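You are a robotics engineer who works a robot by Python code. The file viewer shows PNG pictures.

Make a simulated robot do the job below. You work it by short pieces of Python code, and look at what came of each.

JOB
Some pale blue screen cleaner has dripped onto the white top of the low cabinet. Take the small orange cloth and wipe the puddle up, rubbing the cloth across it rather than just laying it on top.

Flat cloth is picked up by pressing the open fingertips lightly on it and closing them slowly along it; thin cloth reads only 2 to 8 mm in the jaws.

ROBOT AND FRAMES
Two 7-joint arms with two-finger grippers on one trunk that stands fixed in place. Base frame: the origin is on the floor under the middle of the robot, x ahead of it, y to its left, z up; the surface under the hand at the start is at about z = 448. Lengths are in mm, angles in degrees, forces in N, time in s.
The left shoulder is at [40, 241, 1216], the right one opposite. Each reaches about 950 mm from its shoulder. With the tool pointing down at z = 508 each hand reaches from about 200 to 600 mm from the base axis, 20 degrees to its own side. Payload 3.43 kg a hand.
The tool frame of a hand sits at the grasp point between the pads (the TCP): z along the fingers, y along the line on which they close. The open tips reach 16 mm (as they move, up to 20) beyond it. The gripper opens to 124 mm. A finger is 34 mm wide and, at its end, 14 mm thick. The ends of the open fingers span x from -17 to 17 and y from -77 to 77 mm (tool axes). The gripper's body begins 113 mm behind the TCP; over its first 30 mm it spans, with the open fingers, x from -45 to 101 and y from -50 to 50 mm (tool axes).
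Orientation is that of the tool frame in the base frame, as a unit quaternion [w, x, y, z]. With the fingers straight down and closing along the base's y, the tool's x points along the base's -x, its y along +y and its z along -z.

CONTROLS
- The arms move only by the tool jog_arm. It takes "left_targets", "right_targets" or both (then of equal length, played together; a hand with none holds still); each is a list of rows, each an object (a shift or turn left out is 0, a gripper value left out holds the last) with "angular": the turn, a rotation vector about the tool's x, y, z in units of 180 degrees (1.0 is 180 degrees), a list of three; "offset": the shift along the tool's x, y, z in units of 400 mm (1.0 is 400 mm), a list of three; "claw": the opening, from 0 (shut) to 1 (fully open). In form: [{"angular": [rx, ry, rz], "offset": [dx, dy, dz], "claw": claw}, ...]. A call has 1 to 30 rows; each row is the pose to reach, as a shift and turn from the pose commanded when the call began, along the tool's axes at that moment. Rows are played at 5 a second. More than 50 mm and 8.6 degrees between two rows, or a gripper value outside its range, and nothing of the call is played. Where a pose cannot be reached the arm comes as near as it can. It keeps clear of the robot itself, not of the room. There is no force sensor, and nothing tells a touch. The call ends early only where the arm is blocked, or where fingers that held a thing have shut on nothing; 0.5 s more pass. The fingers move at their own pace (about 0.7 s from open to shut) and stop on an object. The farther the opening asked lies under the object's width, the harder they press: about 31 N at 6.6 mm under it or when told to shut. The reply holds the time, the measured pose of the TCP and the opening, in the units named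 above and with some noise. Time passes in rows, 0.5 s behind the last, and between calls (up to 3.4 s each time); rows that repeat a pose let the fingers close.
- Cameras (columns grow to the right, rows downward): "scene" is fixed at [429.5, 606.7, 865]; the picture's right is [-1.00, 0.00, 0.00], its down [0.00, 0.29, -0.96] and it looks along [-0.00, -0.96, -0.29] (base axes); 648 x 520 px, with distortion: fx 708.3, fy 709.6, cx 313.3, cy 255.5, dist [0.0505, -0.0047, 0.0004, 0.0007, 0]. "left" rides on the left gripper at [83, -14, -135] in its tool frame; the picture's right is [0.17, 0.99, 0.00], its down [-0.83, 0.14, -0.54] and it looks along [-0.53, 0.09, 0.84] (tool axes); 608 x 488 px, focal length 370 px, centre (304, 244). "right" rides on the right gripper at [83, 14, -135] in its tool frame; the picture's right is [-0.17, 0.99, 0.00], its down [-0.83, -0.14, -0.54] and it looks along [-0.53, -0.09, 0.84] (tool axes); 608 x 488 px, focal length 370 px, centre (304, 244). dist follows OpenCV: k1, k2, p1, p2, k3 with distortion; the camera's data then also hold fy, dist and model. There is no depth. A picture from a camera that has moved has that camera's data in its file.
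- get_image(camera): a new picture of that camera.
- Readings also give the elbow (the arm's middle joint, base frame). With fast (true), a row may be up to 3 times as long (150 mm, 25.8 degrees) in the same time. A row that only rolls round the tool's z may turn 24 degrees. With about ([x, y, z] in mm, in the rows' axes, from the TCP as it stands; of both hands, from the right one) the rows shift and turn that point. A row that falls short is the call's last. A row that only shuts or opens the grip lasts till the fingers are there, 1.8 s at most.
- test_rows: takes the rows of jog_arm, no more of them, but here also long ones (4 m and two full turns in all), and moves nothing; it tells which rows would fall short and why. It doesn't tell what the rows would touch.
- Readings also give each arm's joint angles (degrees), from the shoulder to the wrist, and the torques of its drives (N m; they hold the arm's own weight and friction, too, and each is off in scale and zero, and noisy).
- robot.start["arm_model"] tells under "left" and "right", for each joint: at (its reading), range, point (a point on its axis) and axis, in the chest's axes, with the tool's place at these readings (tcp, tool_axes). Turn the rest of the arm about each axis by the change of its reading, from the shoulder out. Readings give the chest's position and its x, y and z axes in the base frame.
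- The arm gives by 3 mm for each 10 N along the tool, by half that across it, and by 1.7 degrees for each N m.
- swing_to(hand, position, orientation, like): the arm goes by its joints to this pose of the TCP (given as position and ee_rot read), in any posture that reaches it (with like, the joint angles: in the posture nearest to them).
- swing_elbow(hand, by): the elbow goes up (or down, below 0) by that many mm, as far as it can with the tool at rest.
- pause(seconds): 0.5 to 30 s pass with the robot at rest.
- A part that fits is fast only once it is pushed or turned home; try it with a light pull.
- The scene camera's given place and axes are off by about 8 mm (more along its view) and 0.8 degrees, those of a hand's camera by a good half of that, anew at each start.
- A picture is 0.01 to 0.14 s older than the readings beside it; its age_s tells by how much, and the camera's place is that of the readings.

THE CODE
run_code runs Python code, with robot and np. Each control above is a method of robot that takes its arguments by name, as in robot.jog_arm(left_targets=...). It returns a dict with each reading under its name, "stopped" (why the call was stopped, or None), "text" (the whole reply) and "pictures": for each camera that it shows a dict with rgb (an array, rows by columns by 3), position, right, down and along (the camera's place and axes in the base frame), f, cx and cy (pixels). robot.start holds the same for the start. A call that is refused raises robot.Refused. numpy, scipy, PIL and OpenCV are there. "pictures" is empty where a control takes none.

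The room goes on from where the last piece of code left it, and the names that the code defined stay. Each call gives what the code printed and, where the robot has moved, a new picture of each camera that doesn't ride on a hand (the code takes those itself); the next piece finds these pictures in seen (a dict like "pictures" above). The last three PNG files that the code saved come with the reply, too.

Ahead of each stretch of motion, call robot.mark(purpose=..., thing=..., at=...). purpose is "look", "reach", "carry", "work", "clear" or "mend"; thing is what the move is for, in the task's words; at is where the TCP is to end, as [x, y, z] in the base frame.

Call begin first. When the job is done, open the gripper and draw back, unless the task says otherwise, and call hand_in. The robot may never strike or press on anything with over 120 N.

Request:
begin()

```text
The code runs in /workdir/runs/start0.
clock: 0.0
left_position: [573.1, 52.9, 794.6]
left_ee_rot: [0.0, 0.182, 0.983, 0.0]
left_gripper_width: 123.8
left_joint angles: [61.4, 15.6, -72.9, 75.1, 97.1, -110.5, 70.1]
left_joint torques: [24.11, -1.97, 7.85, 2.68, -0.01, 0.12, 0.12]
left_elbow: [360.6, 311.9, 1052.2]
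right_position: [434.4, -494.7, 701.1]
right_ee_rot: [0.0, 0.181, 0.983, 0.001]
right_gripper_width: 123.9
right_joint angles: [19.7, 63.5, -39.5, 89.8, 89.9, -87.9, 63.7]
right_joint torques: [10.82, 15.9, 9.64, 3.28, -0.1, -0.05, -0.21]
right_elbow: [125.1, -562.3, 1051.3]
chest position: [-1.1, 0.3, 1214.9]
chest axes: [[1.0, 0.0, 0.0], [0.0, 1.0, 0.0], [0.0, 0.0, 1.0]]
at 0 s; pictures: scene
```

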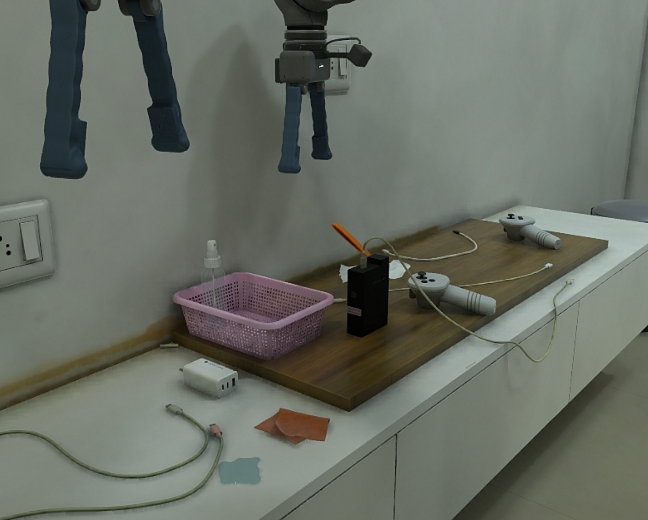

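```python
from PIL import Image
import cv2
print(robot.start.keys())
print(robot.start['arm_model'])
pics={}
for c in ['scene','left','right']:
    r=robot.get_image(camera=c)
    p=r['pictures'][c]; pics[c]=p
    print(c,{k:v for k,v in p.items() if k!='rgb'})
Image.fromarray(pics['left']['rgb']).save('l.png')
Image.fromarray(pics['right']['rgb']).save('r.png')
Image.fromarray(pics['scene']['rgb']).crop((150,340,400,520)).resize((1250,900),Image.BICUBIC).save('s.png')
```

```text
dict_keys(['stopped', 'text', 'clock', 'left_position', 'left_ee_rot', 'left_gripper_width', 'left_joint angles', 'left_joint torques', 'left_elbow', 'right_position', 'right_ee_rot', 'right_gripper_width', 'right_joint angles', 'right_joint torques', 'right_elbow', 'chest position', 'chest axes', 'pictures', 'arm_model'])
{'left': {'at': [61.41, 15.58, -72.92, 75.11, 97.07, -110.47, 70.07], 'range': [[-66.0, 170.0], [-23.0, 147.0], [-147.0, 147.0], [2.0, 144.0], [-164.0, 164.0], [-164.0, 164.0], [-172.0, 172.0]], 'point': [[40.0, 168.3, 0.0], [40.0, 241.2, 0.0], [132.9, 270.8, -50.7], [361.2, 310.8, -164.6], [444.6, 238.9, -178.4], [573.8, 53.2, -175.6], [573.8, 53.2, -230.6]], 'axis': [[0.0, -1.0, 0.0], [0.4786, 0.0, 0.878], [-0.8458, -0.2685, 0.461], [-0.3882, -0.2829, -0.8771], [-0.571, 0.8209, -0.0121], [-0.8658, 0.0144, 0.5001], [-0.0001, -0.0001, 1.0]], 'slides': [False, False, False, False, False, False, False], 'tcp': [573.8, 53.2, -420.6], 'tool_axes': [[-0.9343, 0.3565, 0.0], [0.3565, 0.9343, 0.0001], [0.0001, 0.0001, -1.0]]}, 'right': {'at': [19.71, 63.52, -39.49, 89.8, 89.91, -87.95, 63.66], 'range': [[-66.0, 170.0], [-23.0, 147.0], [-147.0, 147.0], [2.0, 144.0], [-164.0, 164.0], [-164.0, 164.0], [-172.0, 172.0]], 'point': [[40.0, -168.4, 0.0], [40.0, -241.3, 0.0], [56.5, -339.6,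 -46.1], [123.8, -560.2, -162.4], [226.2, -558.4, -205.0], [434.1, -494.9, -267.6], [434.1, -494.9, -322.6]], 'axis': [[0.0, -1.0, 0.0], [-0.9414, 0.0, -0.3372], [0.1504, -0.8951, -0.4198], [0.3657, -0.3441, 0.8648], [0.919, 0.2805, -0.2771], [0.5876, -0.6361, -0.5001], [0.0, -0.0001, -1.0]], 'slides': [False, False, False, False, False, False, False], 'tcp': [434.1, -494.9, -512.6], 'tool_axes': [[-0.934, 0.3572, 0.0], [0.3572, 0.934, -0.0001], [0.0, -0.0001, -1.0]]}}
scene {'position': array([429.5, 606.7, 865. ]), 'right': array([-1.    ,  0.0036,  0.    ]), 'down': array([ 0.0011,  0.2899, -0.9571]), 'along': array([-0.0035, -0.9571, -0.2899]), 'f': 708.3, 'cx': 313.3, 'cy': 255.5, 'fy': 709.6, 'dist': array([ 0.0505, -0.0047,  0.0004,  0.0007,  0.    ]), 'model': 'radial', 'age_s': 0.115}
left {'position': array([491.8,  69.9, 930.3]), 'right': array([ 0.1974,  0.9803, -0.0016]), 'down': array([ 0.8255, -0.1654,  0.5398]), 'along': array([ 0.5289, -0.1078, -0.8418]), 'f': 370.2, 'cx': 304.0, 'cy': 244.0, 'age_s': 0.12}
right {'position': array([ 362. , -452.1,  838.8]), 'right': array([5.059e-01, 8.626e-01, 2.000e-04]), 'down': array([ 0.7266, -0.4263,  0.5387]), 'along': array([ 0.4648, -0.2724, -0.8425]), 'f': 370.2, 'cx': 304.0, 'cy': 244.0, 'age_s': 0.117}
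at 0 s; pictures: l.png, r.png, s.png
```

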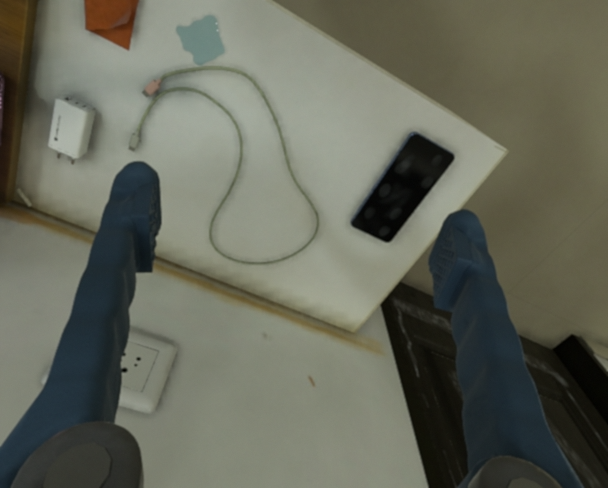

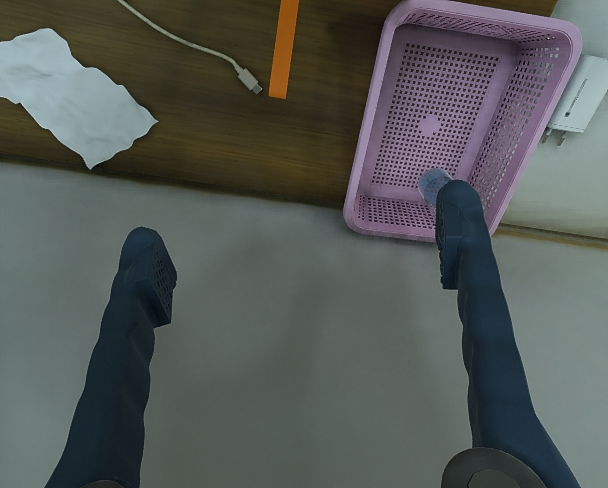

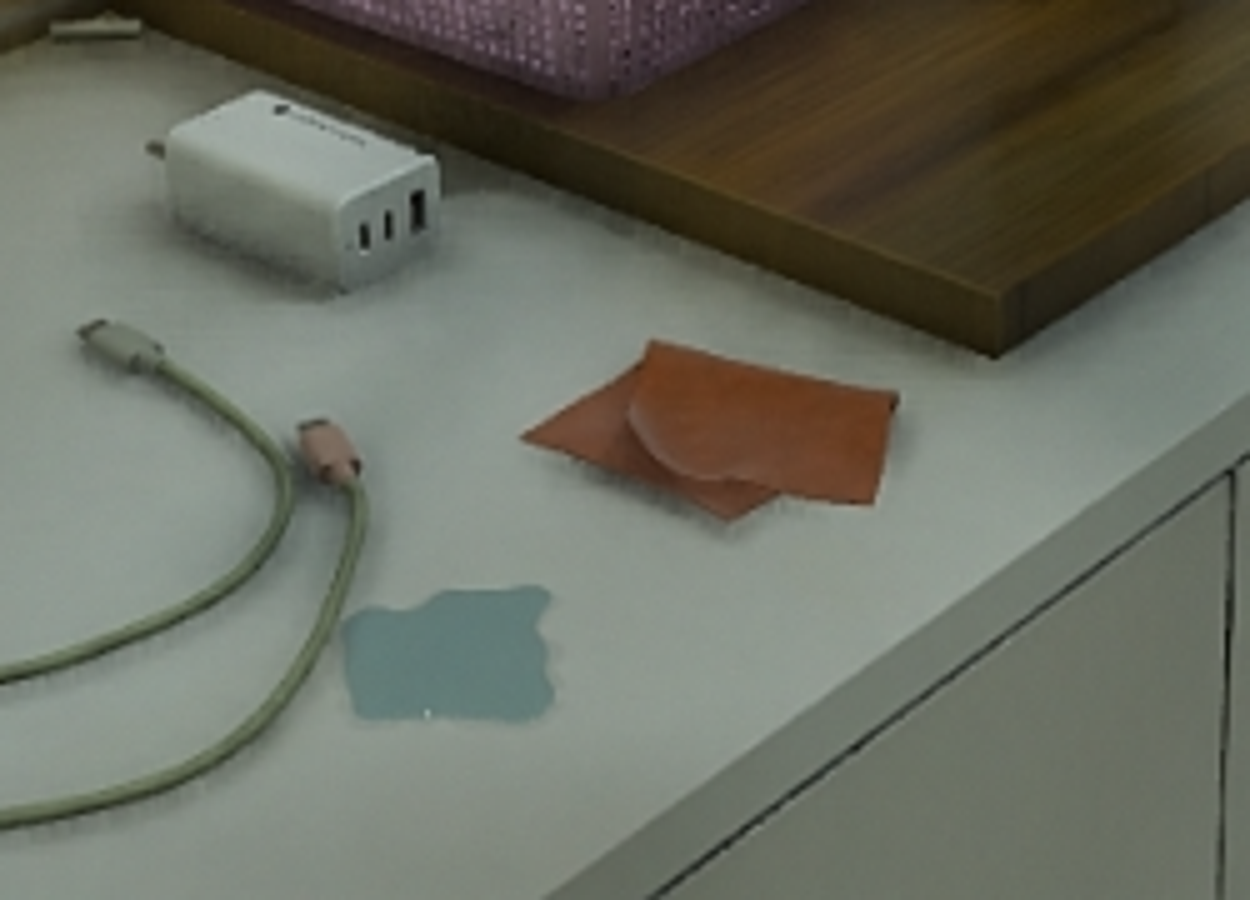

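```python
def ray(p,u,v):
    if 'dist' in p:
        K=np.array([[p['f'],0,p['cx']],[0,p['fy'],p['cy']],[0,0,1]])
        x,y=cv2.undistortPoints(np.array([[[u,v]]],float),K,np.array(p['dist']))[0,0]
    else:
        x=(u-p['cx'])/p['f'];y=(v-p['cy'])/p['f']
    d=x*np.array(p['right'])+y*np.array(p['down'])+np.array(p['along'])
    return np.array(p['position']),d/np.linalg.norm(d)
def hit(p,u,v,z=448):
    o,d=ray(p,u,v); return o+d*(z-o[2])/d[2]
def proj(p,X):
    X=np.asarray(X,float)-p['position']
    x=X@p['right'];y=X@p['down'];z=X@p['along']
    x=x/z;y=y/z
    if 'dist' in p:
        k1,k2,p1,p2,k3=p['dist'];r2=x*x+y*y;s=1+k1*r2+k2*r2*r2
        x,y=x*s+2*p1*x*y+p2*(r2+2*x*x),y*s+p1*(r2+2*y*y)+2*p2*x*y
    return np.stack([p['cx']+p['f']*x,p['cy']+p.get('fy',p['f'])*y],-1)
def tri(*obs):
    A=np.zeros((3,3));b=np.zeros(3);rs=[]
    for p,u,v in obs:
        o,d=ray(p,u,v);M=np.eye(3)-np.outer(d,d);A+=M;b+=M@o;rs.append((o,M))
    X=np.linalg.solve(A,b)
    return X.round(1),[round(np.linalg.norm(M@(X-o)),1) for o,M in rs]
def ortho(p,z=448,x0=380,x1=720,y0=-260,y1=140,s=3):
    xs=np.arange(x1,x0,-1/s);ys=np.arange(y1,y0,-1/s)
    X,Y=np.meshgrid(xs,ys,indexing='ij')
    uv=proj(p,np.stack([X,Y,np.full_like(X,z)],-1)).astype(np.float32)
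    im=cv2.remap(p['rgb'],uv[...,0],uv[...,1],cv2.INTER_CUBIC)
    for x in range(int(np.ceil(x0/20)*20),x1,20):
        r=int((x1-x)*s); cv2.line(im,(0,r),(10,r),(255,255,0));cv2.putText(im,str(x),(12,r+4),0,.4,(255,255,0))
        for y in range(int(np.ceil(y0/20)*20),y1,20):
            cv2.circle(im,(int((y1-y)*s),r),1,(255,255,0),-1)
    for y in range(int(np.ceil(y0/20)*20),y1,20):
        c=int((y1-y)*s); cv2.putText(im,str(y),(c-12,12),0,.4,(255,255,0))
    return im
S=pics['scene'];L=pics['left']
Image.fromarray(ortho(S)).save('os.png');Image.fromarray(ortho(L)).save('ol.png')
Image.fromarray(L['rgb']).crop((0,0,300,200)).resize((1200,800),Image.BICUBIC).save('l.png')
print(tri((S,150+522/5,340+437/5),(L,129,50)))
print(tri((S,150+322/5,340+440/5),(L,150,90)))
print(tri((S,150+85/5,340+328/5),(L,132,149)))
```

```text
(array([ 495.3, -149.1,  421.5]), [np.float64(2.1), np.float64(2.1)])
(array([ 542.5, -141.7,  425.1]), [np.float64(1.7), np.float64(1.7)])
(array([ 610.1, -199.8,  422.9]), [np.float64(1.5), np.float64(1.5)])
at 0 s; pictures: os.png, ol.png, l.png
```

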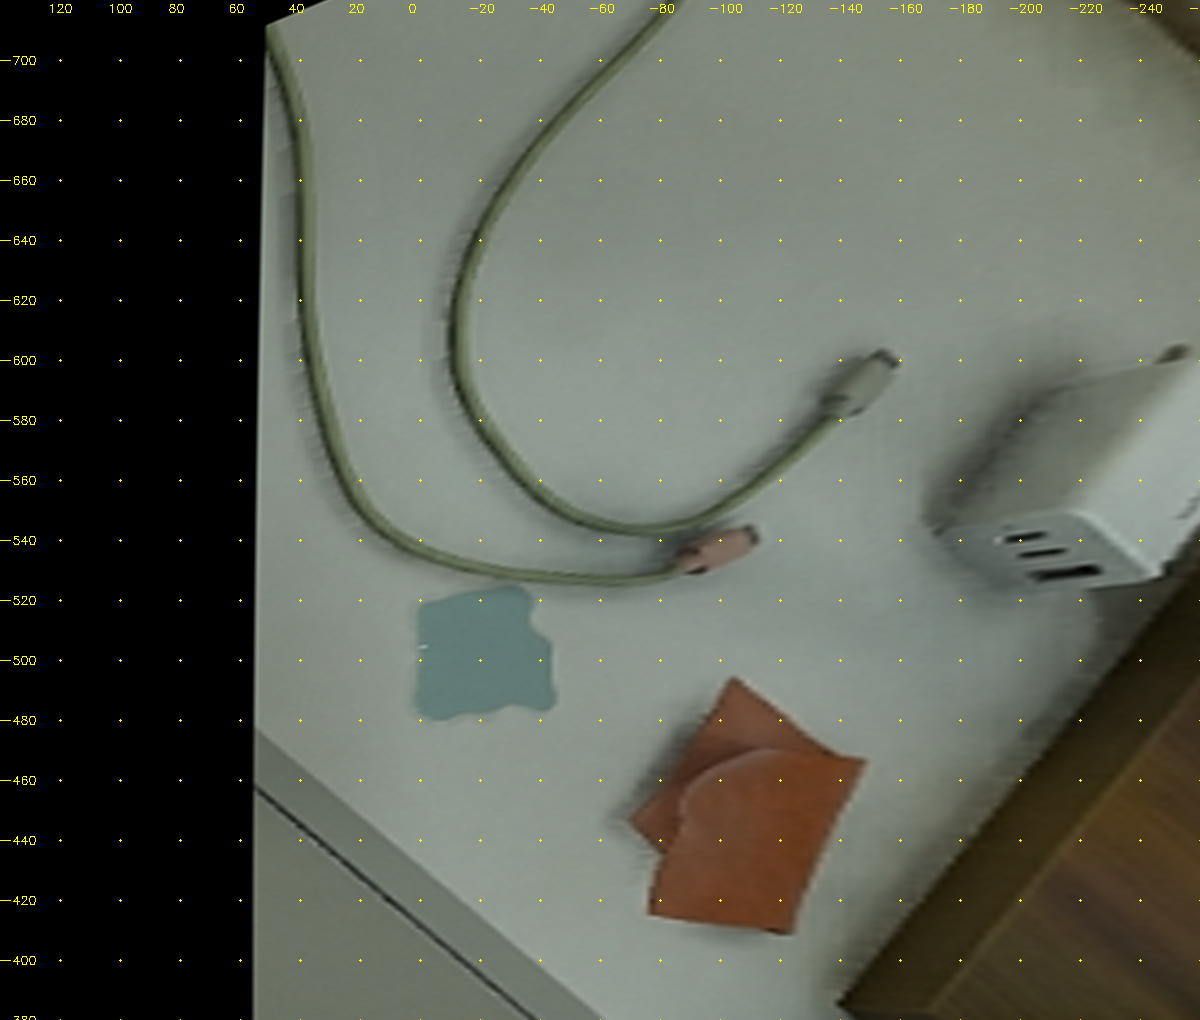

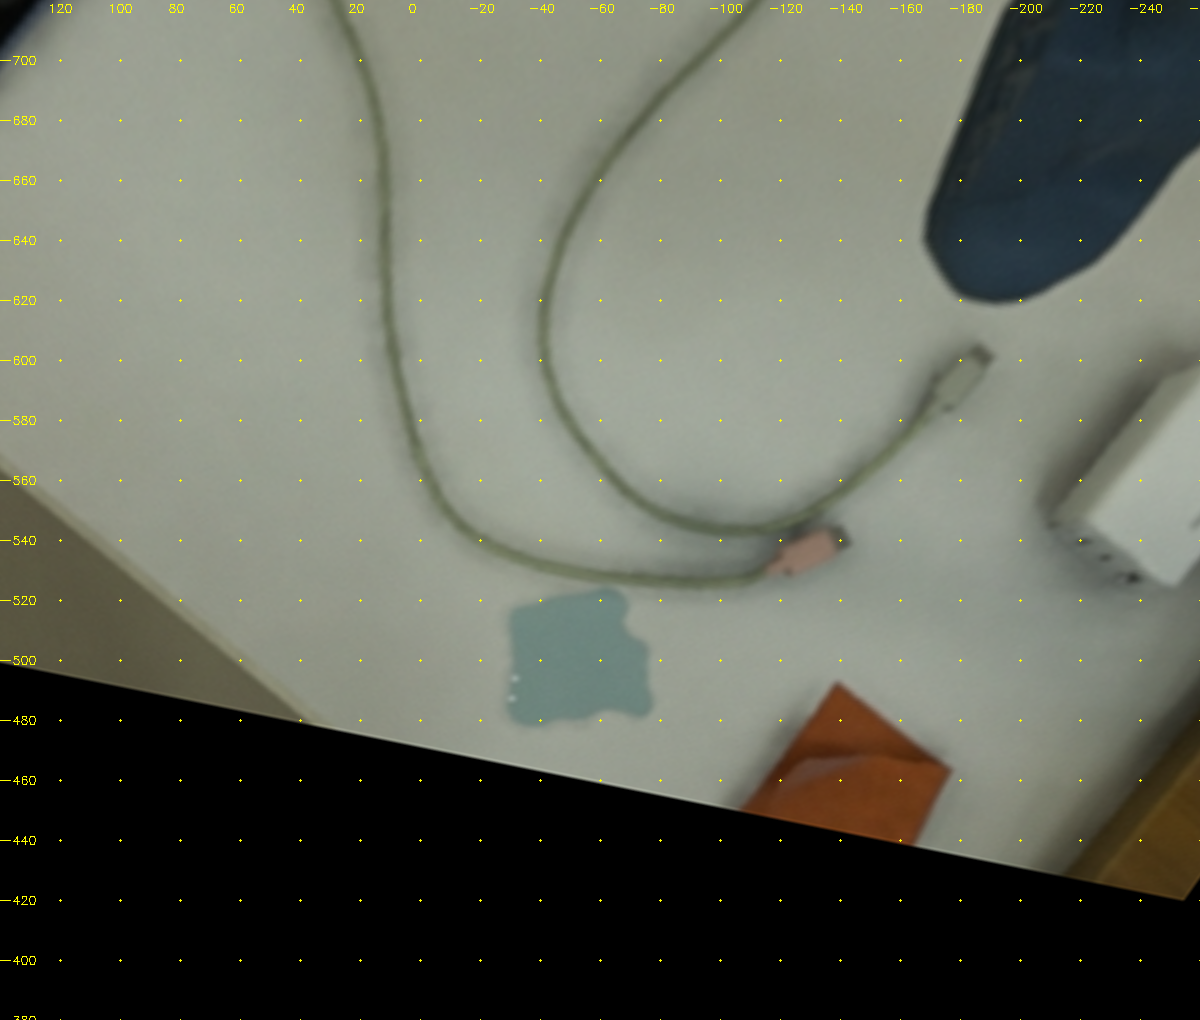

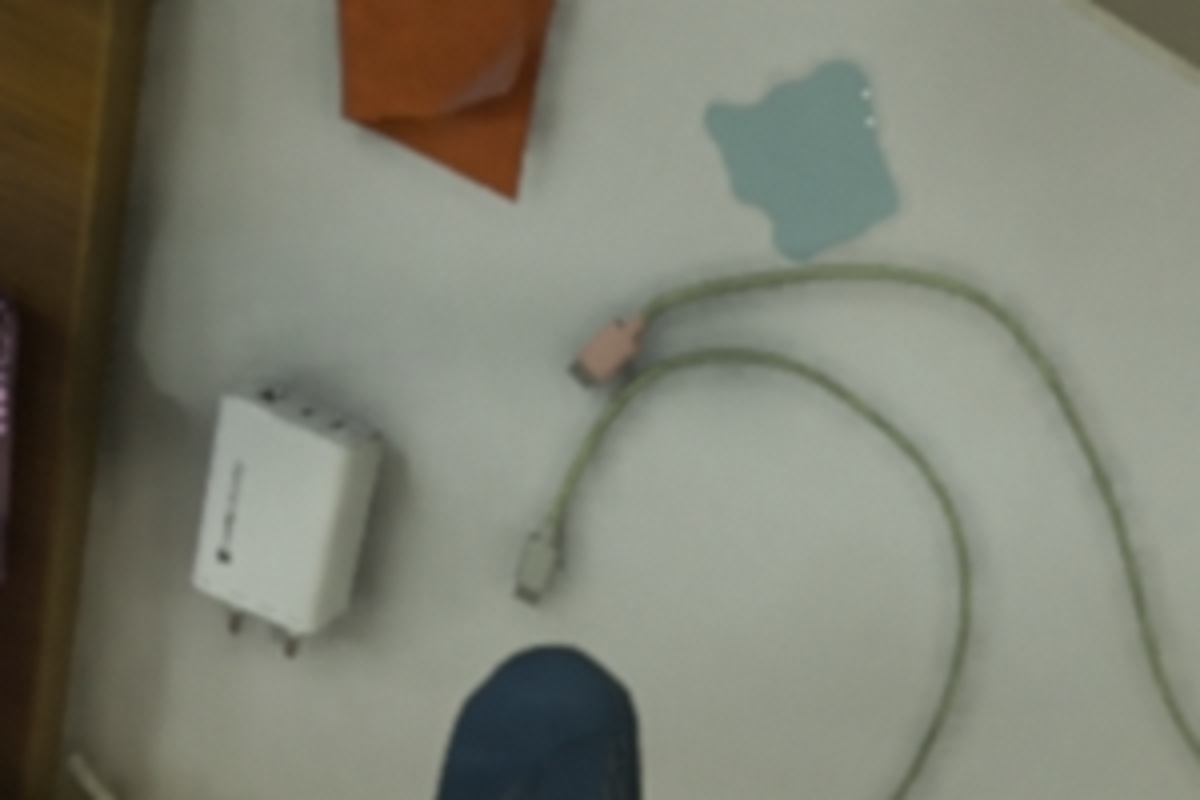

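```python
Rr=pics['right']
def avg(c,n=6):
    ps=[robot.get_image(camera=c)['pictures'][c] for _ in range(n)]
    p=dict(ps[0]);p['rgb']=np.mean([q['rgb'] for q in ps],0).round().astype(np.uint8)
    for k in ['position','right','down','along']: p[k]=np.mean([q[k] for q in ps],0)
    return p
def zoom(p,box,s,name,g=1.0):
    im=Image.fromarray(np.clip(p['rgb'].astype(float)*g,0,255).astype(np.uint8)).crop(box)
    im.resize((im.width*s,im.height*s),Image.BICUBIC).save(name)
zoom(S,(20,0,400,200),3,'a.png',1.6)
zoom(S,(150,210,450,420),4,'b.png',1.5)
zoom(Rr,(0,0,608,300),2,'c.png',1.4)
from scipy.spatial.transform import Rotation as Rot
M=robot.start['arm_model']['right']
chest=np.array([0,0,1215.])
def fk(q,M=M):
    T=np.eye(4)
    pts=[]
    for i in range(7):
        a=np.array(M['axis'][i]);a/=np.linalg.norm(a);p=np.array(M['point'][i])
        pts.append(T[:3,:3]@p+T[:3,3]+chest)
        R=Rot.from_rotvec(a*np.radians(q[i]-M['at'][i])).as_matrix()
        A=np.eye(4);A[:3,:3]=R;A[:3,3]=p-R@p
        T=T@A
    return T[:3,:3]@np.array(M['tcp'])+T[:3,3]+chest,T[:3,:3]@np.array(M['tool_axes']).T,np.array(pts)
for e in [2,5,10,15,20,25,30,40]:
    q=list(M['at']);q[3]=e
    _,_,P=fk(q);print(e,np.linalg.norm(P[5]-P[1]))
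```

```text
2 699.8305635683842
5 700.9087906932097
10 701.6405720844565
15 701.0397794391848
20 699.107564229407
25 695.8476298988664
30 691.2662253499501
40 678.1766583280821
at 0 s; pictures: a.png, b.png, c.png
```

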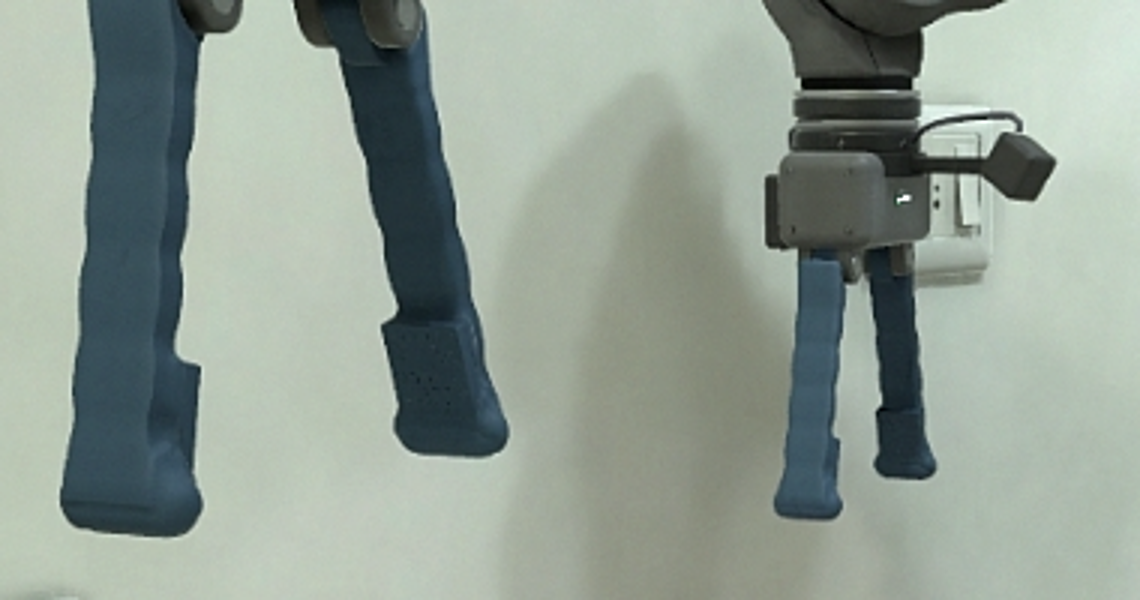

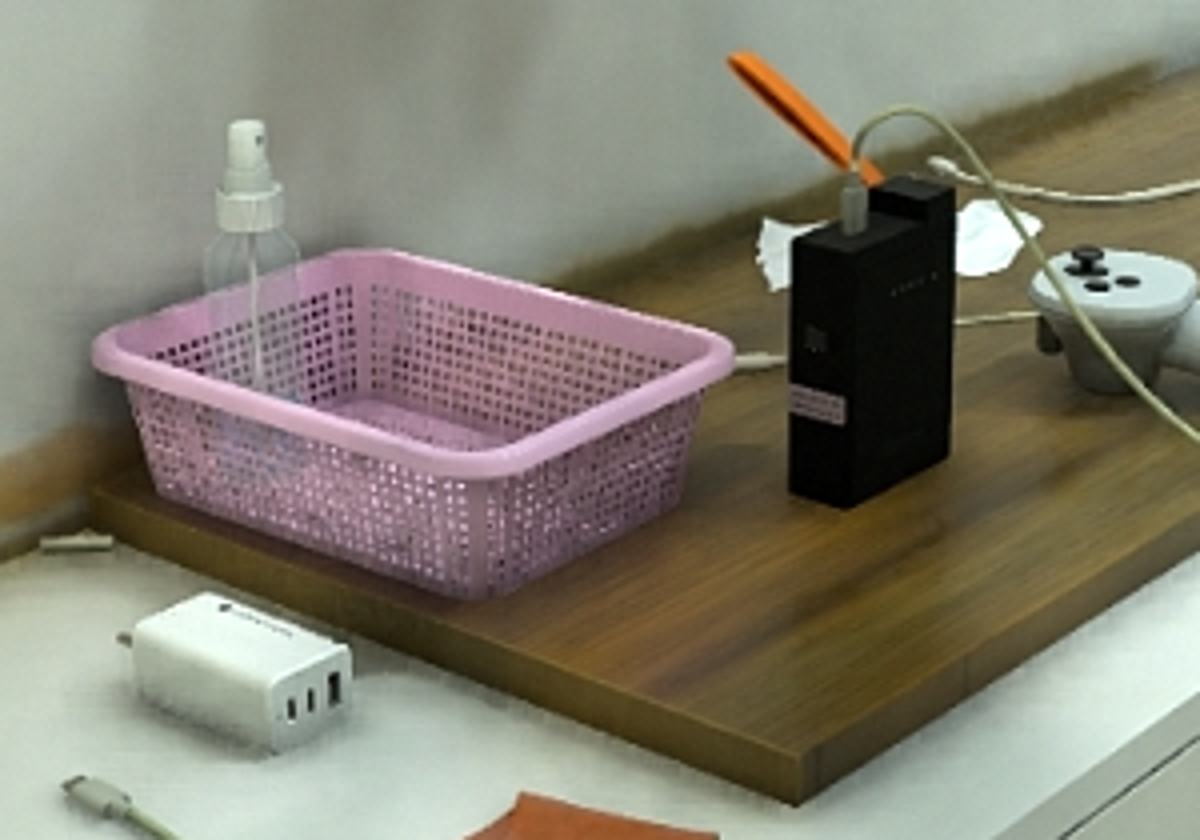

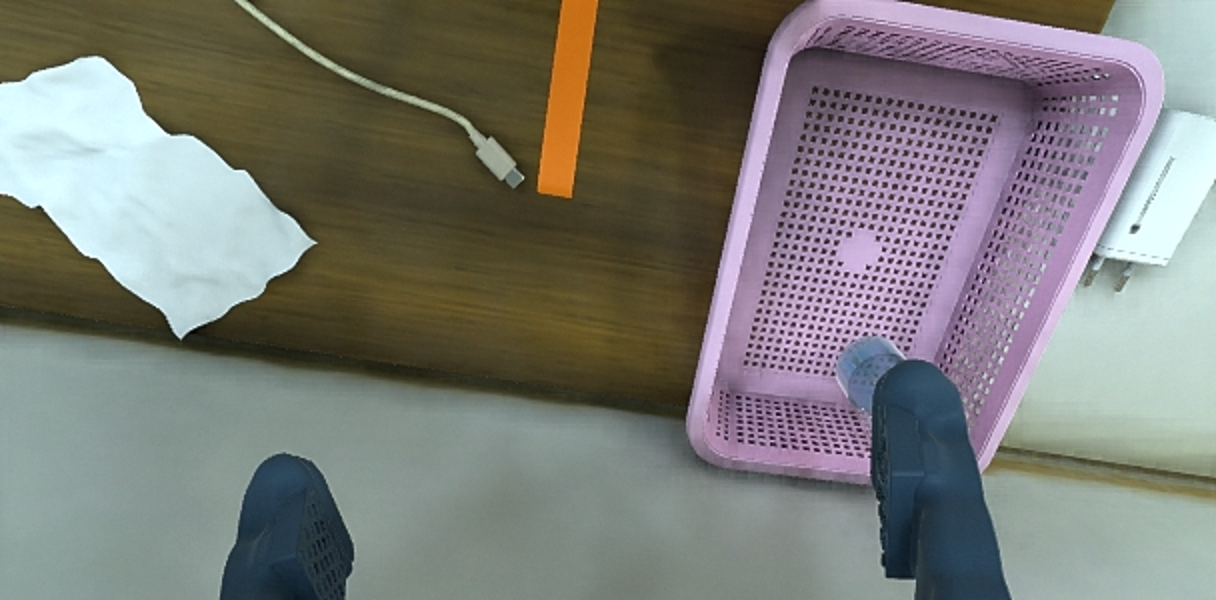

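```python
b=lambda u,v:(S,150+u/4-.375,210+v/4-.375)
c=lambda u,v:(Rr,u/2-.25,v/2-.25)
l=lambda u,v:(L,u/4-.375,v/4-.375)
print('strap',tri(b(738,56),c(555,195)))
print('logo',tri(b(226,607),c(1135,228),l(224,555)), tri(c(1135,228),l(224,555)))
print('pin',tri(b(118,638),c(1119,290),l(291,654)),tri(c(1119,290),l(291,654)))
print('bank',hit(*b(850,507),448),hit(*b(790,492),448),hit(*b(950,455),448))
print('board corner',hit(*b(800,755),448),hit(*b(797,805),428))
for hand,uv in [('left',[(130,530),(452,455)]),('right',[(808,518),(905,477)])]:
    q=robot.start[hand+'_ee_rot'];R=Rot.from_quat([*q[1:],q[0]]).as_matrix();P=np.array(robot.start[hand+'_position'])
    for sgn,(u,v) in zip([1,-1],uv):
        print(hand,(proj(S,P+R@[0,69*sgn,16])-[20,0])*3+1,(u,v))
def Rtool(az,lean):
    R0=np.diag([-1.,1,-1])
    return (Rot.from_euler('z',az,degrees=True)*Rot.from_euler('y',-lean,degrees=True)).as_matrix()@R0
def pose(r,hand='right'):
    q=r[hand+'_ee_rot'];return np.array(r[hand+'_position'],float),Rot.from_quat([*q[1:],q[0]]).as_matrix()
cmdP,cmdR=pose(robot.start)
def rows(lst):
    out=[]
    for P,R,w in lst:
        d={'offset':(cmdR.T@(np.array(P)-cmdP)/400).tolist(),'angular':(Rot.from_matrix(cmdR.T@R).as_rotvec()/np.pi).tolist()}
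        if w is not None:d['claw']=float(w/124)
        out.append(d)
    return out
for az,lean in [(20,15),(20,20),(20,25),(10,25),(0,25),(20,30)]:
    R=Rtool(az,lean)
    t=robot.test_rows(right_targets=rows([([420,-200,660],R,None),([450,-140,448],R,None),([500,-100,448],R,None),([500,-20,448],R,None),([520,-20,448],R,None),([530,-20,448],R,None)]))
    print(az,lean,R[:,2].round(2),t['text'])
Image.fromarray(ortho(S,z=422,x0=340,x1=600,y0=-280,y1=40,s=4)).save('os.png')
```

```text
strap (array([ 393.9, -491.7,  585.7]), [np.float64(1.7), np.float64(1.7)])
logo (array([ 571. , -270.7,  453.9]), [np.float64(3.4), np.float64(3.0), np.float64(3.6)]) (array([ 569.6, -271.2,  459.1]), [np.float64(1.6), np.float64(1.6)])
pin (array([ 609. , -277.3,  439.5]), [np.float64(3.5), np.float64(3.0), np.float64(3.7)]) (array([ 607.2, -277.7,  445.1]), [np.float64(1.5), np.float64(1.5)])
bank [ 353.99450643 -359.16838239  448.        ] [ 375.40986504 -373.19438424  448.        ] [ 311.96423297 -409.23709146  448.        ]
board corner [ 382.43907941 -170.58508039  448.        ] [ 382.79972195 -176.09550314  428.        ]
left [143.39794974 511.25626973] (130, 530)
left [462.25372161 433.67203201] (452, 455)
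right [813.30132671 505.39974748] (808, 518)
right [909.10519249 465.27804188] (905, 477)
20 15 [ 0.24  0.09 -0.97] right hand would fall short: row 6 (row 6: the arm is stretched; short by 12.0 mm and 0.0 degrees; no clear posture reaches the last pose from here)
20 20 [ 0.32  0.12 -0.94] every row is in reach
20 25 [ 0.4   0.14 -0.91] every row is in reach
10 25 [ 0.42  0.07 -0.91] every row is in reach
0 25 [ 0.42  0.   -0.91] every row is in reach
20 30 [ 0.47  0.17 -0.87] every row is in reach
at 0 s; pictures: scene, os.png
```

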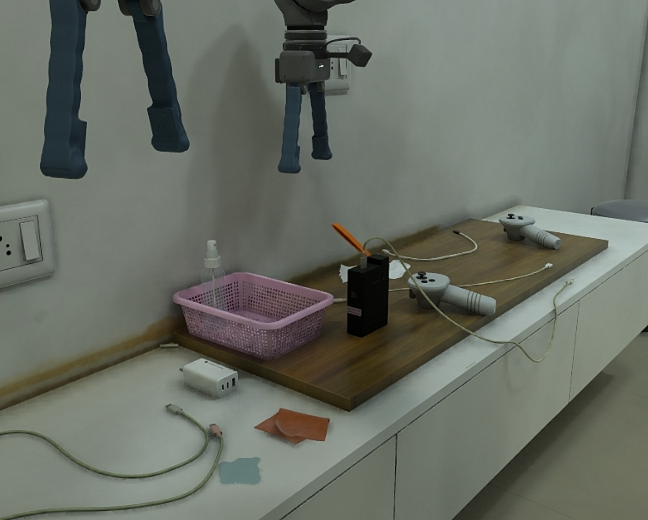

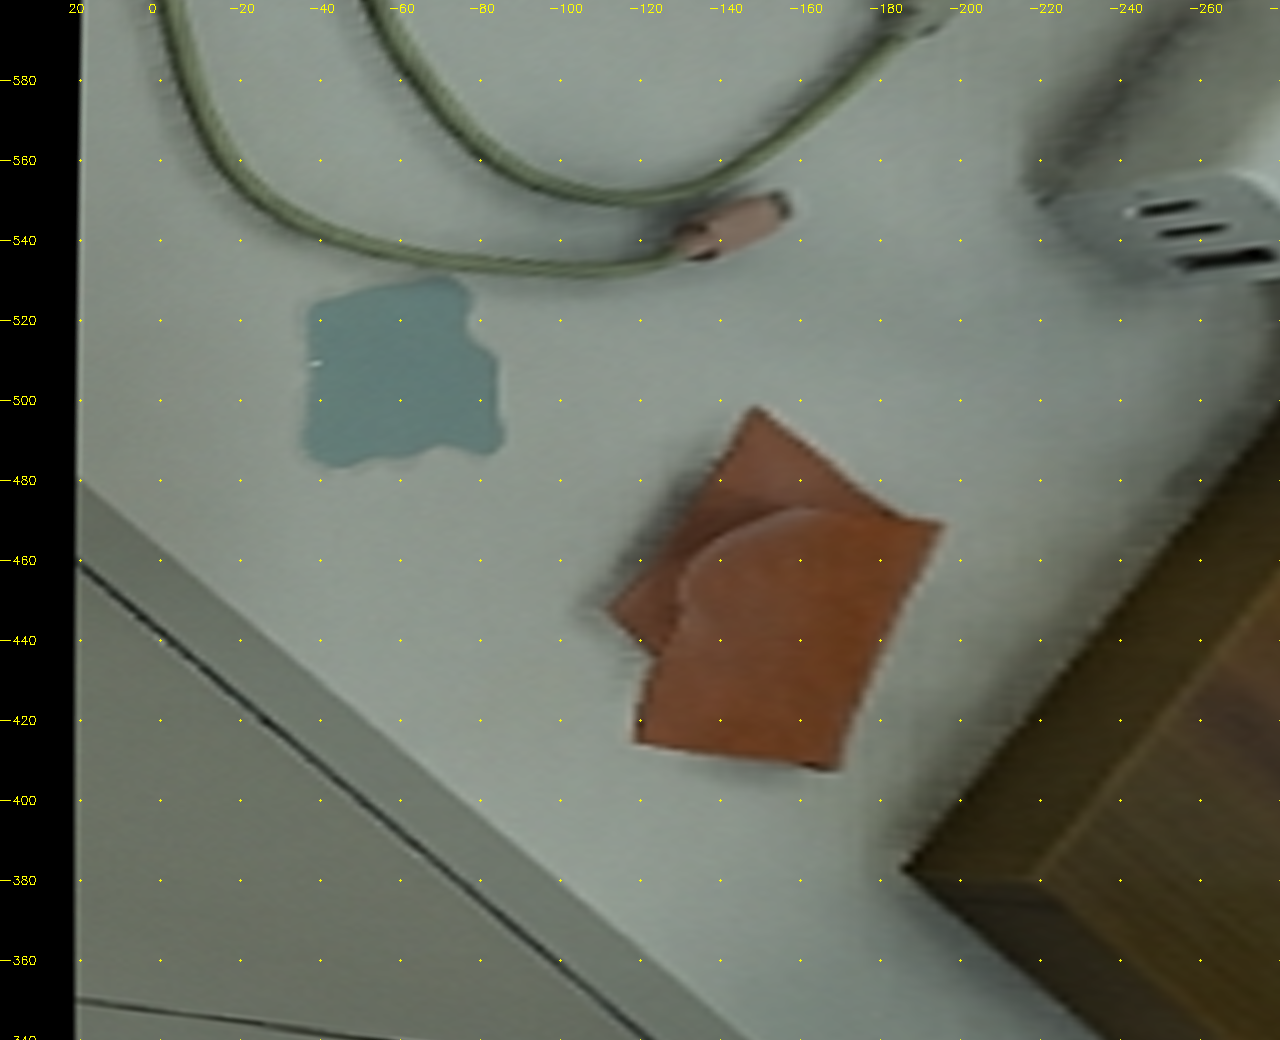

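```python
from scipy.spatial.transform import Slerp
def bez(ctrl,t):
    c=np.array(ctrl,float)
    while len(c)>1:c=c[:-1]*(1-t)+c[1:]*t
    return c[0]
def path(ctrl,R1,n,w0=None,w1=None,R0=None):
    R0=cmdR if R0 is None else R0
    sl=Slerp([0,1],Rot.from_matrix([R0,R1]));out=[]
    for i in range(1,n+1):
        t=i/n;s=t*t*(3-2*t)
        out.append((bez(ctrl,s),sl(s).as_matrix(),None if w1 is None else w0+(w1-w0)*s))
    return out
log=[]
def go(lst):
    global cmdP,cmdR
    r=robot.jog_arm(right_targets=rows(lst))
    if r['stopped'] is None: cmdP,cmdR=np.array(lst[-1][0],float),lst[-1][1]
    else: cmdP,cmdR=pose(r)
    log.append(r)
    print('stopped',r['stopped'],'cmd',cmdP.round(1))
    for k in ['clock','right_position','right_ee_rot','right_gripper_width','right_joint angles','right_joint torques']:print(k,r[k])
    return r
Rg=Rtool(5,21)
hov=np.array([450,-150,448])-105*Rg[:,2]
pl=path([cmdP,[425,-300,700],[400,-160,640],hov],Rg,16,124,34)
print(robot.test_rows(right_targets=rows(pl+[([450,-150,445],Rg,None),([520,-100,446],Rg,None),([520,-20,446],Rg,None)]))['text'])
robot.mark(purpose='reach',thing='small orange cloth',at=[450,-150,447])
r=go(pl)
H1=robot.get_image(camera='right')['pictures']['right']
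zoom(H1,(0,0,608,488),2,'a.png')
Image.fromarray(ortho(H1,z=426,x0=340,x1=600,y0=-280,y1=40,s=4)).save('b.png')
```

```text
every row is in reach
stopped None cmd [ 412.5 -153.3  546. ]
clock 3.7
right_position [413.9, -153.7, 547.6]
right_ee_rot [0.182, -0.042, 0.982, 0.007]
right_gripper_width 34.8
right_joint angles [13.9, 30.9, -62.0, 92.5, 29.1, -71.0, 76.6]
right_joint torques [9.12, 2.74, 5.03, 6.71, -0.42, 0.06, -0.18]
at 4 s; pictures: scene, a.png, b.png
```

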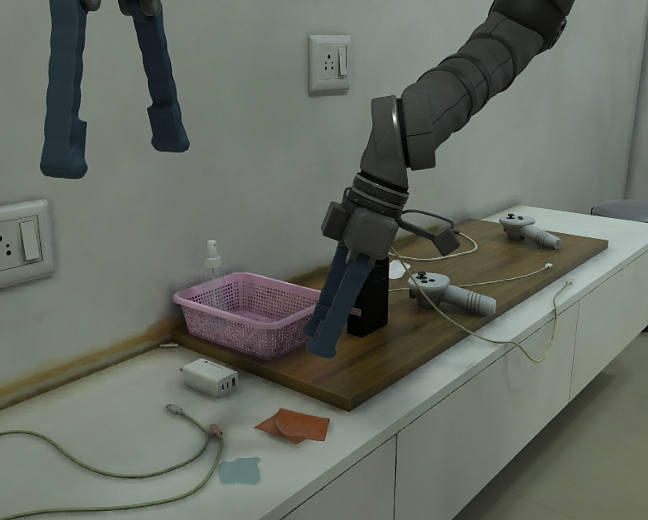

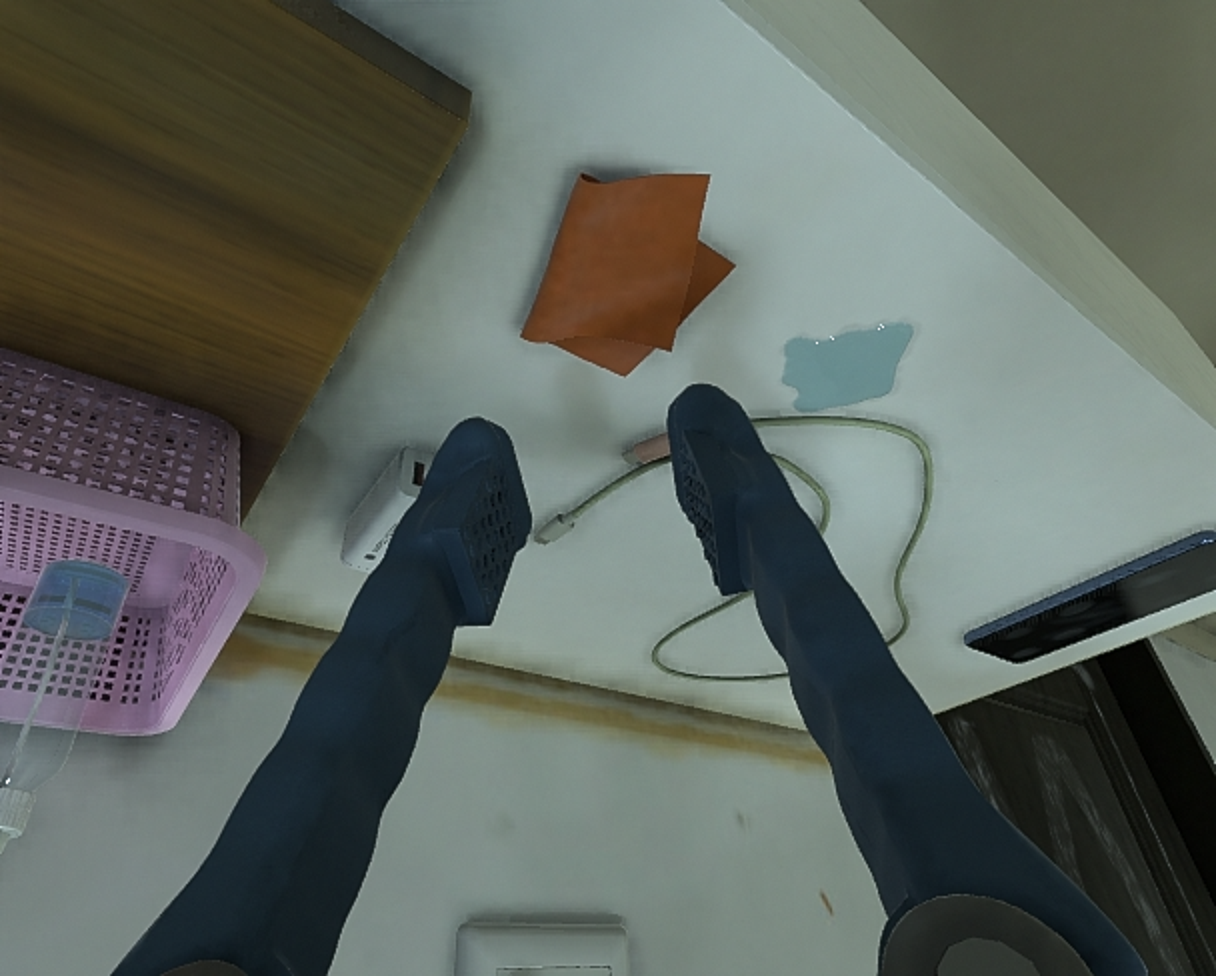

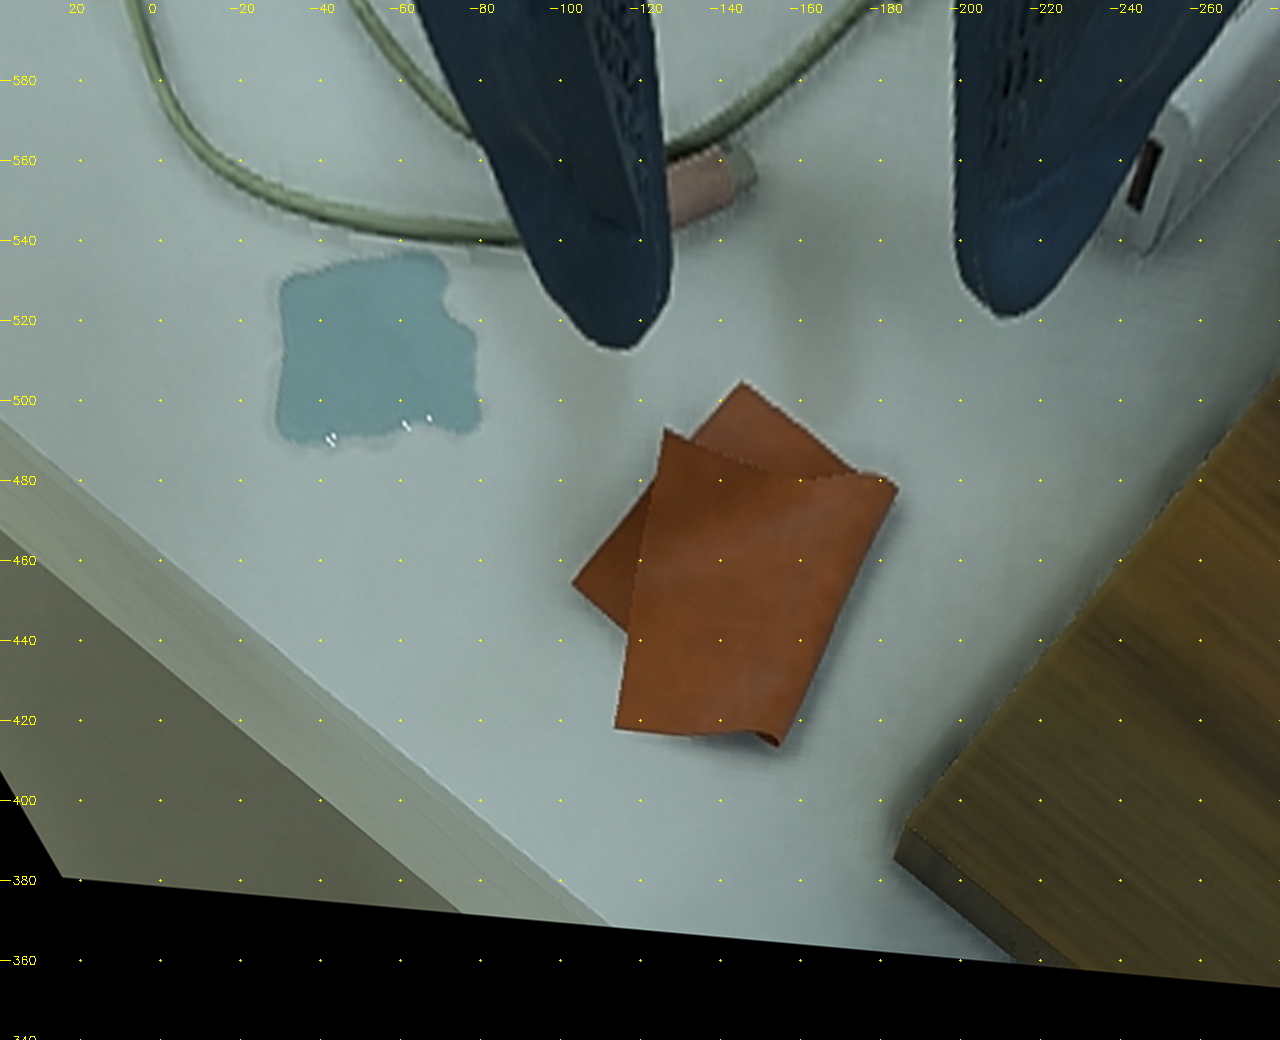

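```python
from scipy.optimize import least_squares
S1=seen['scene']
s5=lambda u,v:('S',S,150+u/5-.4,340+v/5-.4)
s4=lambda u,v:('S',)+b(u,v)
h=lambda u,v:('R',H1,u/2-.25,v/2-.25)
r0=lambda u,v:('R',)+c(u,v)
l4=lambda u,v:('L',)+l(u,v)
def pcen(p,box):
    im=p['rgb'].astype(float);x0,y0,x1,y1=box;im=im[y0:y1,x0:x1]
    m=((im[...,2]-im[...,0])/(im.sum(-1)+1));m=cv2.GaussianBlur(m,(0,0),1)
    t=(np.percentile(m,90)+np.percentile(m,25))/2
    n,lab,st,ce=cv2.connectedComponentsWithStats((m>t).astype(np.uint8));k=1+st[1:,4].argmax()
    ys,xs=np.nonzero(lab==k);X=np.array([hit(p,u+x0,v+y0,427) for u,v in zip(xs,ys)]);w=((X-p['position'])@p['along'])**3
    return proj(p,(X*w[:,None]).sum(0)/w.sum())
obs={'A':[h(625,376),s5(520,437),l4(516,202)],'B':[h(736,266),s5(730,521)],'C':[h(710,174),s5(873,504)],'D':[h(582,174),s5(899,395)],'E':[h(521,337),s5(650,340),l4(344,117)],
'bt':[h(467,122),s5(1002,291)],'bb':[h(472,92),s5(997,358)],'logo':[h(370,556),s5(282,109),r0(1135,228),l4(224,555)],
'pin':[s4(118,638),r0(1119,290),l4(291,654)],'usb':[h(538,540),s5(92,327),l4(526,599)],'strap':[s4(738,56),r0(555,195)],
'pud':[('S',S,*pcen(S,(210,448,272,494))),('L',L,*pcen(L,(168,8,234,70))),('R',H1,*pcen(H1,(382,152,464,210)))],
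'usb2':[r0(515,181),s4(738,364)]}
obs.pop('usb2')
def adj(p,d):
    Rc=np.array([p['right'],p['down'],p['along']]).T;q=dict(p)
    q['position']=p['position']+Rc@d[:3];R2=Rc@Rot.from_rotvec(np.radians(d[3:])).as_matrix()
    q['right'],q['down'],q['along']=R2.T;return q
known=[]
for hand,uv in [('left',[(131,533),(452,456)]),('right',[(808,518),(905,477)])]:
    P,R=pose(robot.start,hand)
    for sgn,(u,v) in zip([1,-1],uv): known.append((P+R@[0,69*sgn,16.5],np.array([20+(u-1)/3,(v-1)/3])))
names=list(obs)
def solve():
    names=list(obs)
    def res(x):
        D={'S':x[:6],'L':x[6:12],'R':x[12:18]};out=[D['S']/[4,4,8,.5,.5,.5],D['L']/[2.5,2.5,4,.3,.3,.3],D['R']/[2.5,2.5,4,.3,.3,.3]]
        X=dict(zip(names,x[18:].reshape(-1,3)))
        for n in names:
            for k,p,u,v in obs[n]: out.append((proj(adj(p,D[k]),X[n])-[u,v])/(.7 if k!='R' else 1.2))
        for P,uv in known: out.append((proj(adj(S,D['S']),P)-uv)/1.5)
        out.append([(X['bb'][2]-X['pud'][2]+.5)/1])
        return np.concatenate(out)
    x0=np.concatenate([np.zeros(18)]+[tri(*[o[1:] for o in obs[n]])[0] for n in names])
    s=least_squares(res,x0,loss='soft_l1');sd=np.sqrt(np.diag(np.linalg.inv(s.jac.T@s.jac)))
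    print(s.cost,s.x[:18].round(2))
    for i,n in enumerate(names):print(n,s.x[18+3*i:21+3*i].round(1),sd[18+3*i:21+3*i].round(1))
    return s.x
x=solve();dS,dL,dR=x[:6],x[6:12],x[12:18]
zoom(S1,(240,280,400,460),6,'a.png',1.5)
zoom(H1,(240,70,400,200),7,'b.png',1.5)
```

```text
4.775128025220525 [ 4.7  -2.88 -0.54  0.19 -0.16  0.05 -0.56  0.05  4.86 -0.05 -0.06  0.12
 -0.32 -2.35 -0.41  0.1   0.01  0.05]
A [ 495.7 -145.3  430.5] [1.7 1.9 1.8]
B [ 445.1 -104.4  433.1] [1.7 1.9 1.7]
C [ 412.  -114.5  430.8] [1.7 1.8 1.8]
D [ 405.  -154.   436.1] [1.8 1.8 1.8]
E [ 465.9 -182.1  435.6] [1.7 1.9 1.8]
bt [ 379.5 -182.2  449. ] [1.7 1.8 1.9]
bb [ 380.5 -182.1  430.4] [1.6 1.8 1.7]
logo [ 569.5 -269.7  457.3] [1.7 2.2 1.6]
pin [ 607.2 -276.3  443.1] [1.8 2.4 1.8]
usb [ 607.7 -196.1  432.2] [1.8 2.4 1.9]
strap [ 391.8 -489.4  592.8] [1.6 1.9 2. ]
pud [503.2 -56.1 430.6] [1.7 1.9 1.7]
at 4 s; pictures: a.png, b.png
```

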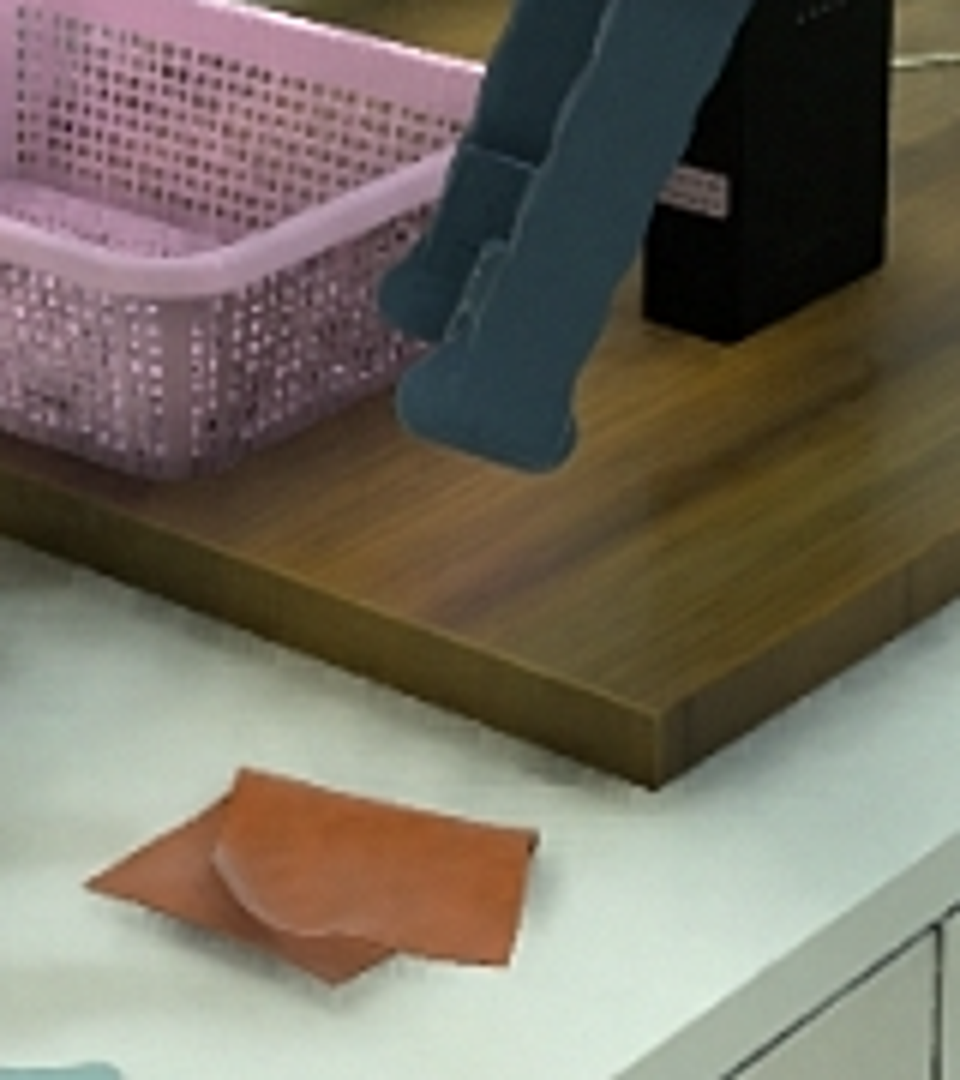

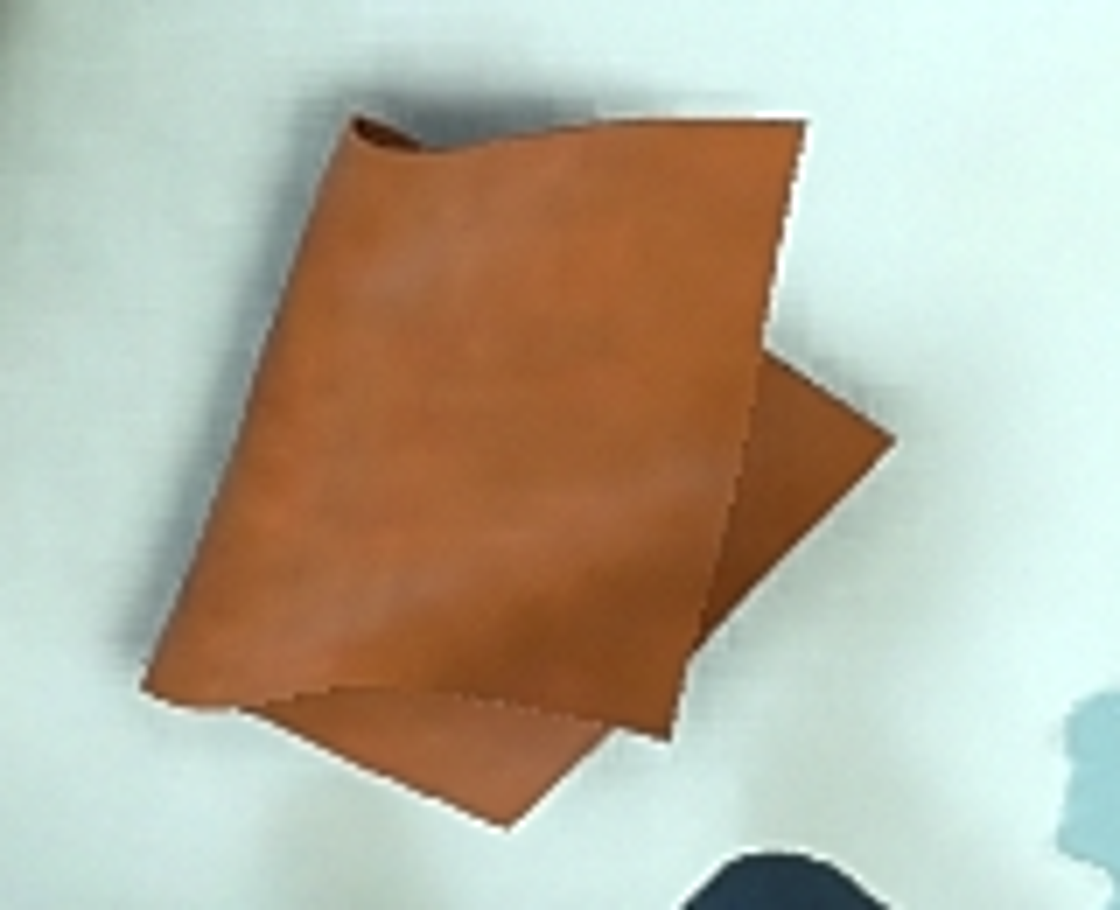

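```python
Sa=adj(S1,dS)
rr=[robot.get_image(camera='scene') for _ in range(5)]
print([k for k in rr[0]])
if 'right_position' in rr[0]:
    for q in rr: print(q['clock'],q['right_position'],q['right_ee_rot'],q['right_gripper_width'],q['right_joint torques'])
P,R=pose(r)
for u,v in [(540,474),(565,462),(578,435),(480,456),(420,438),(397,405)]:
    o,d=ray(Sa,240+u/6-.42,280+v/6-.42);n=R[:,1];t=((P+24.5*n-o)@n)/(d@n);X=o+t*d
    print((R.T@(X-P)).round(1),(X-P).round(1))
Image.fromarray(ortho(adj(H1,dR),z=431,x0=340,x1=600,y0=-280,y1=40,s=4)).save('b.png')
```

```text
['stopped', 'text', 'taken', 'pictures']
[13.2 24.5 18.2] [ -7.8  23.9 -21.8]
[16.8 24.5 14.4] [-12.5  23.5 -19.5]
[17.1 24.5  8.5] [-15.   23.3 -14.1]
[ 1.1 24.5 18.4] [  3.5  24.9 -17.6]
[-11.   24.5  18.6] [ 14.8  25.8 -13.5]
[-17.5  24.5  13.8] [19.1 26.2 -6.6]
at 4 s; pictures: b.png
```

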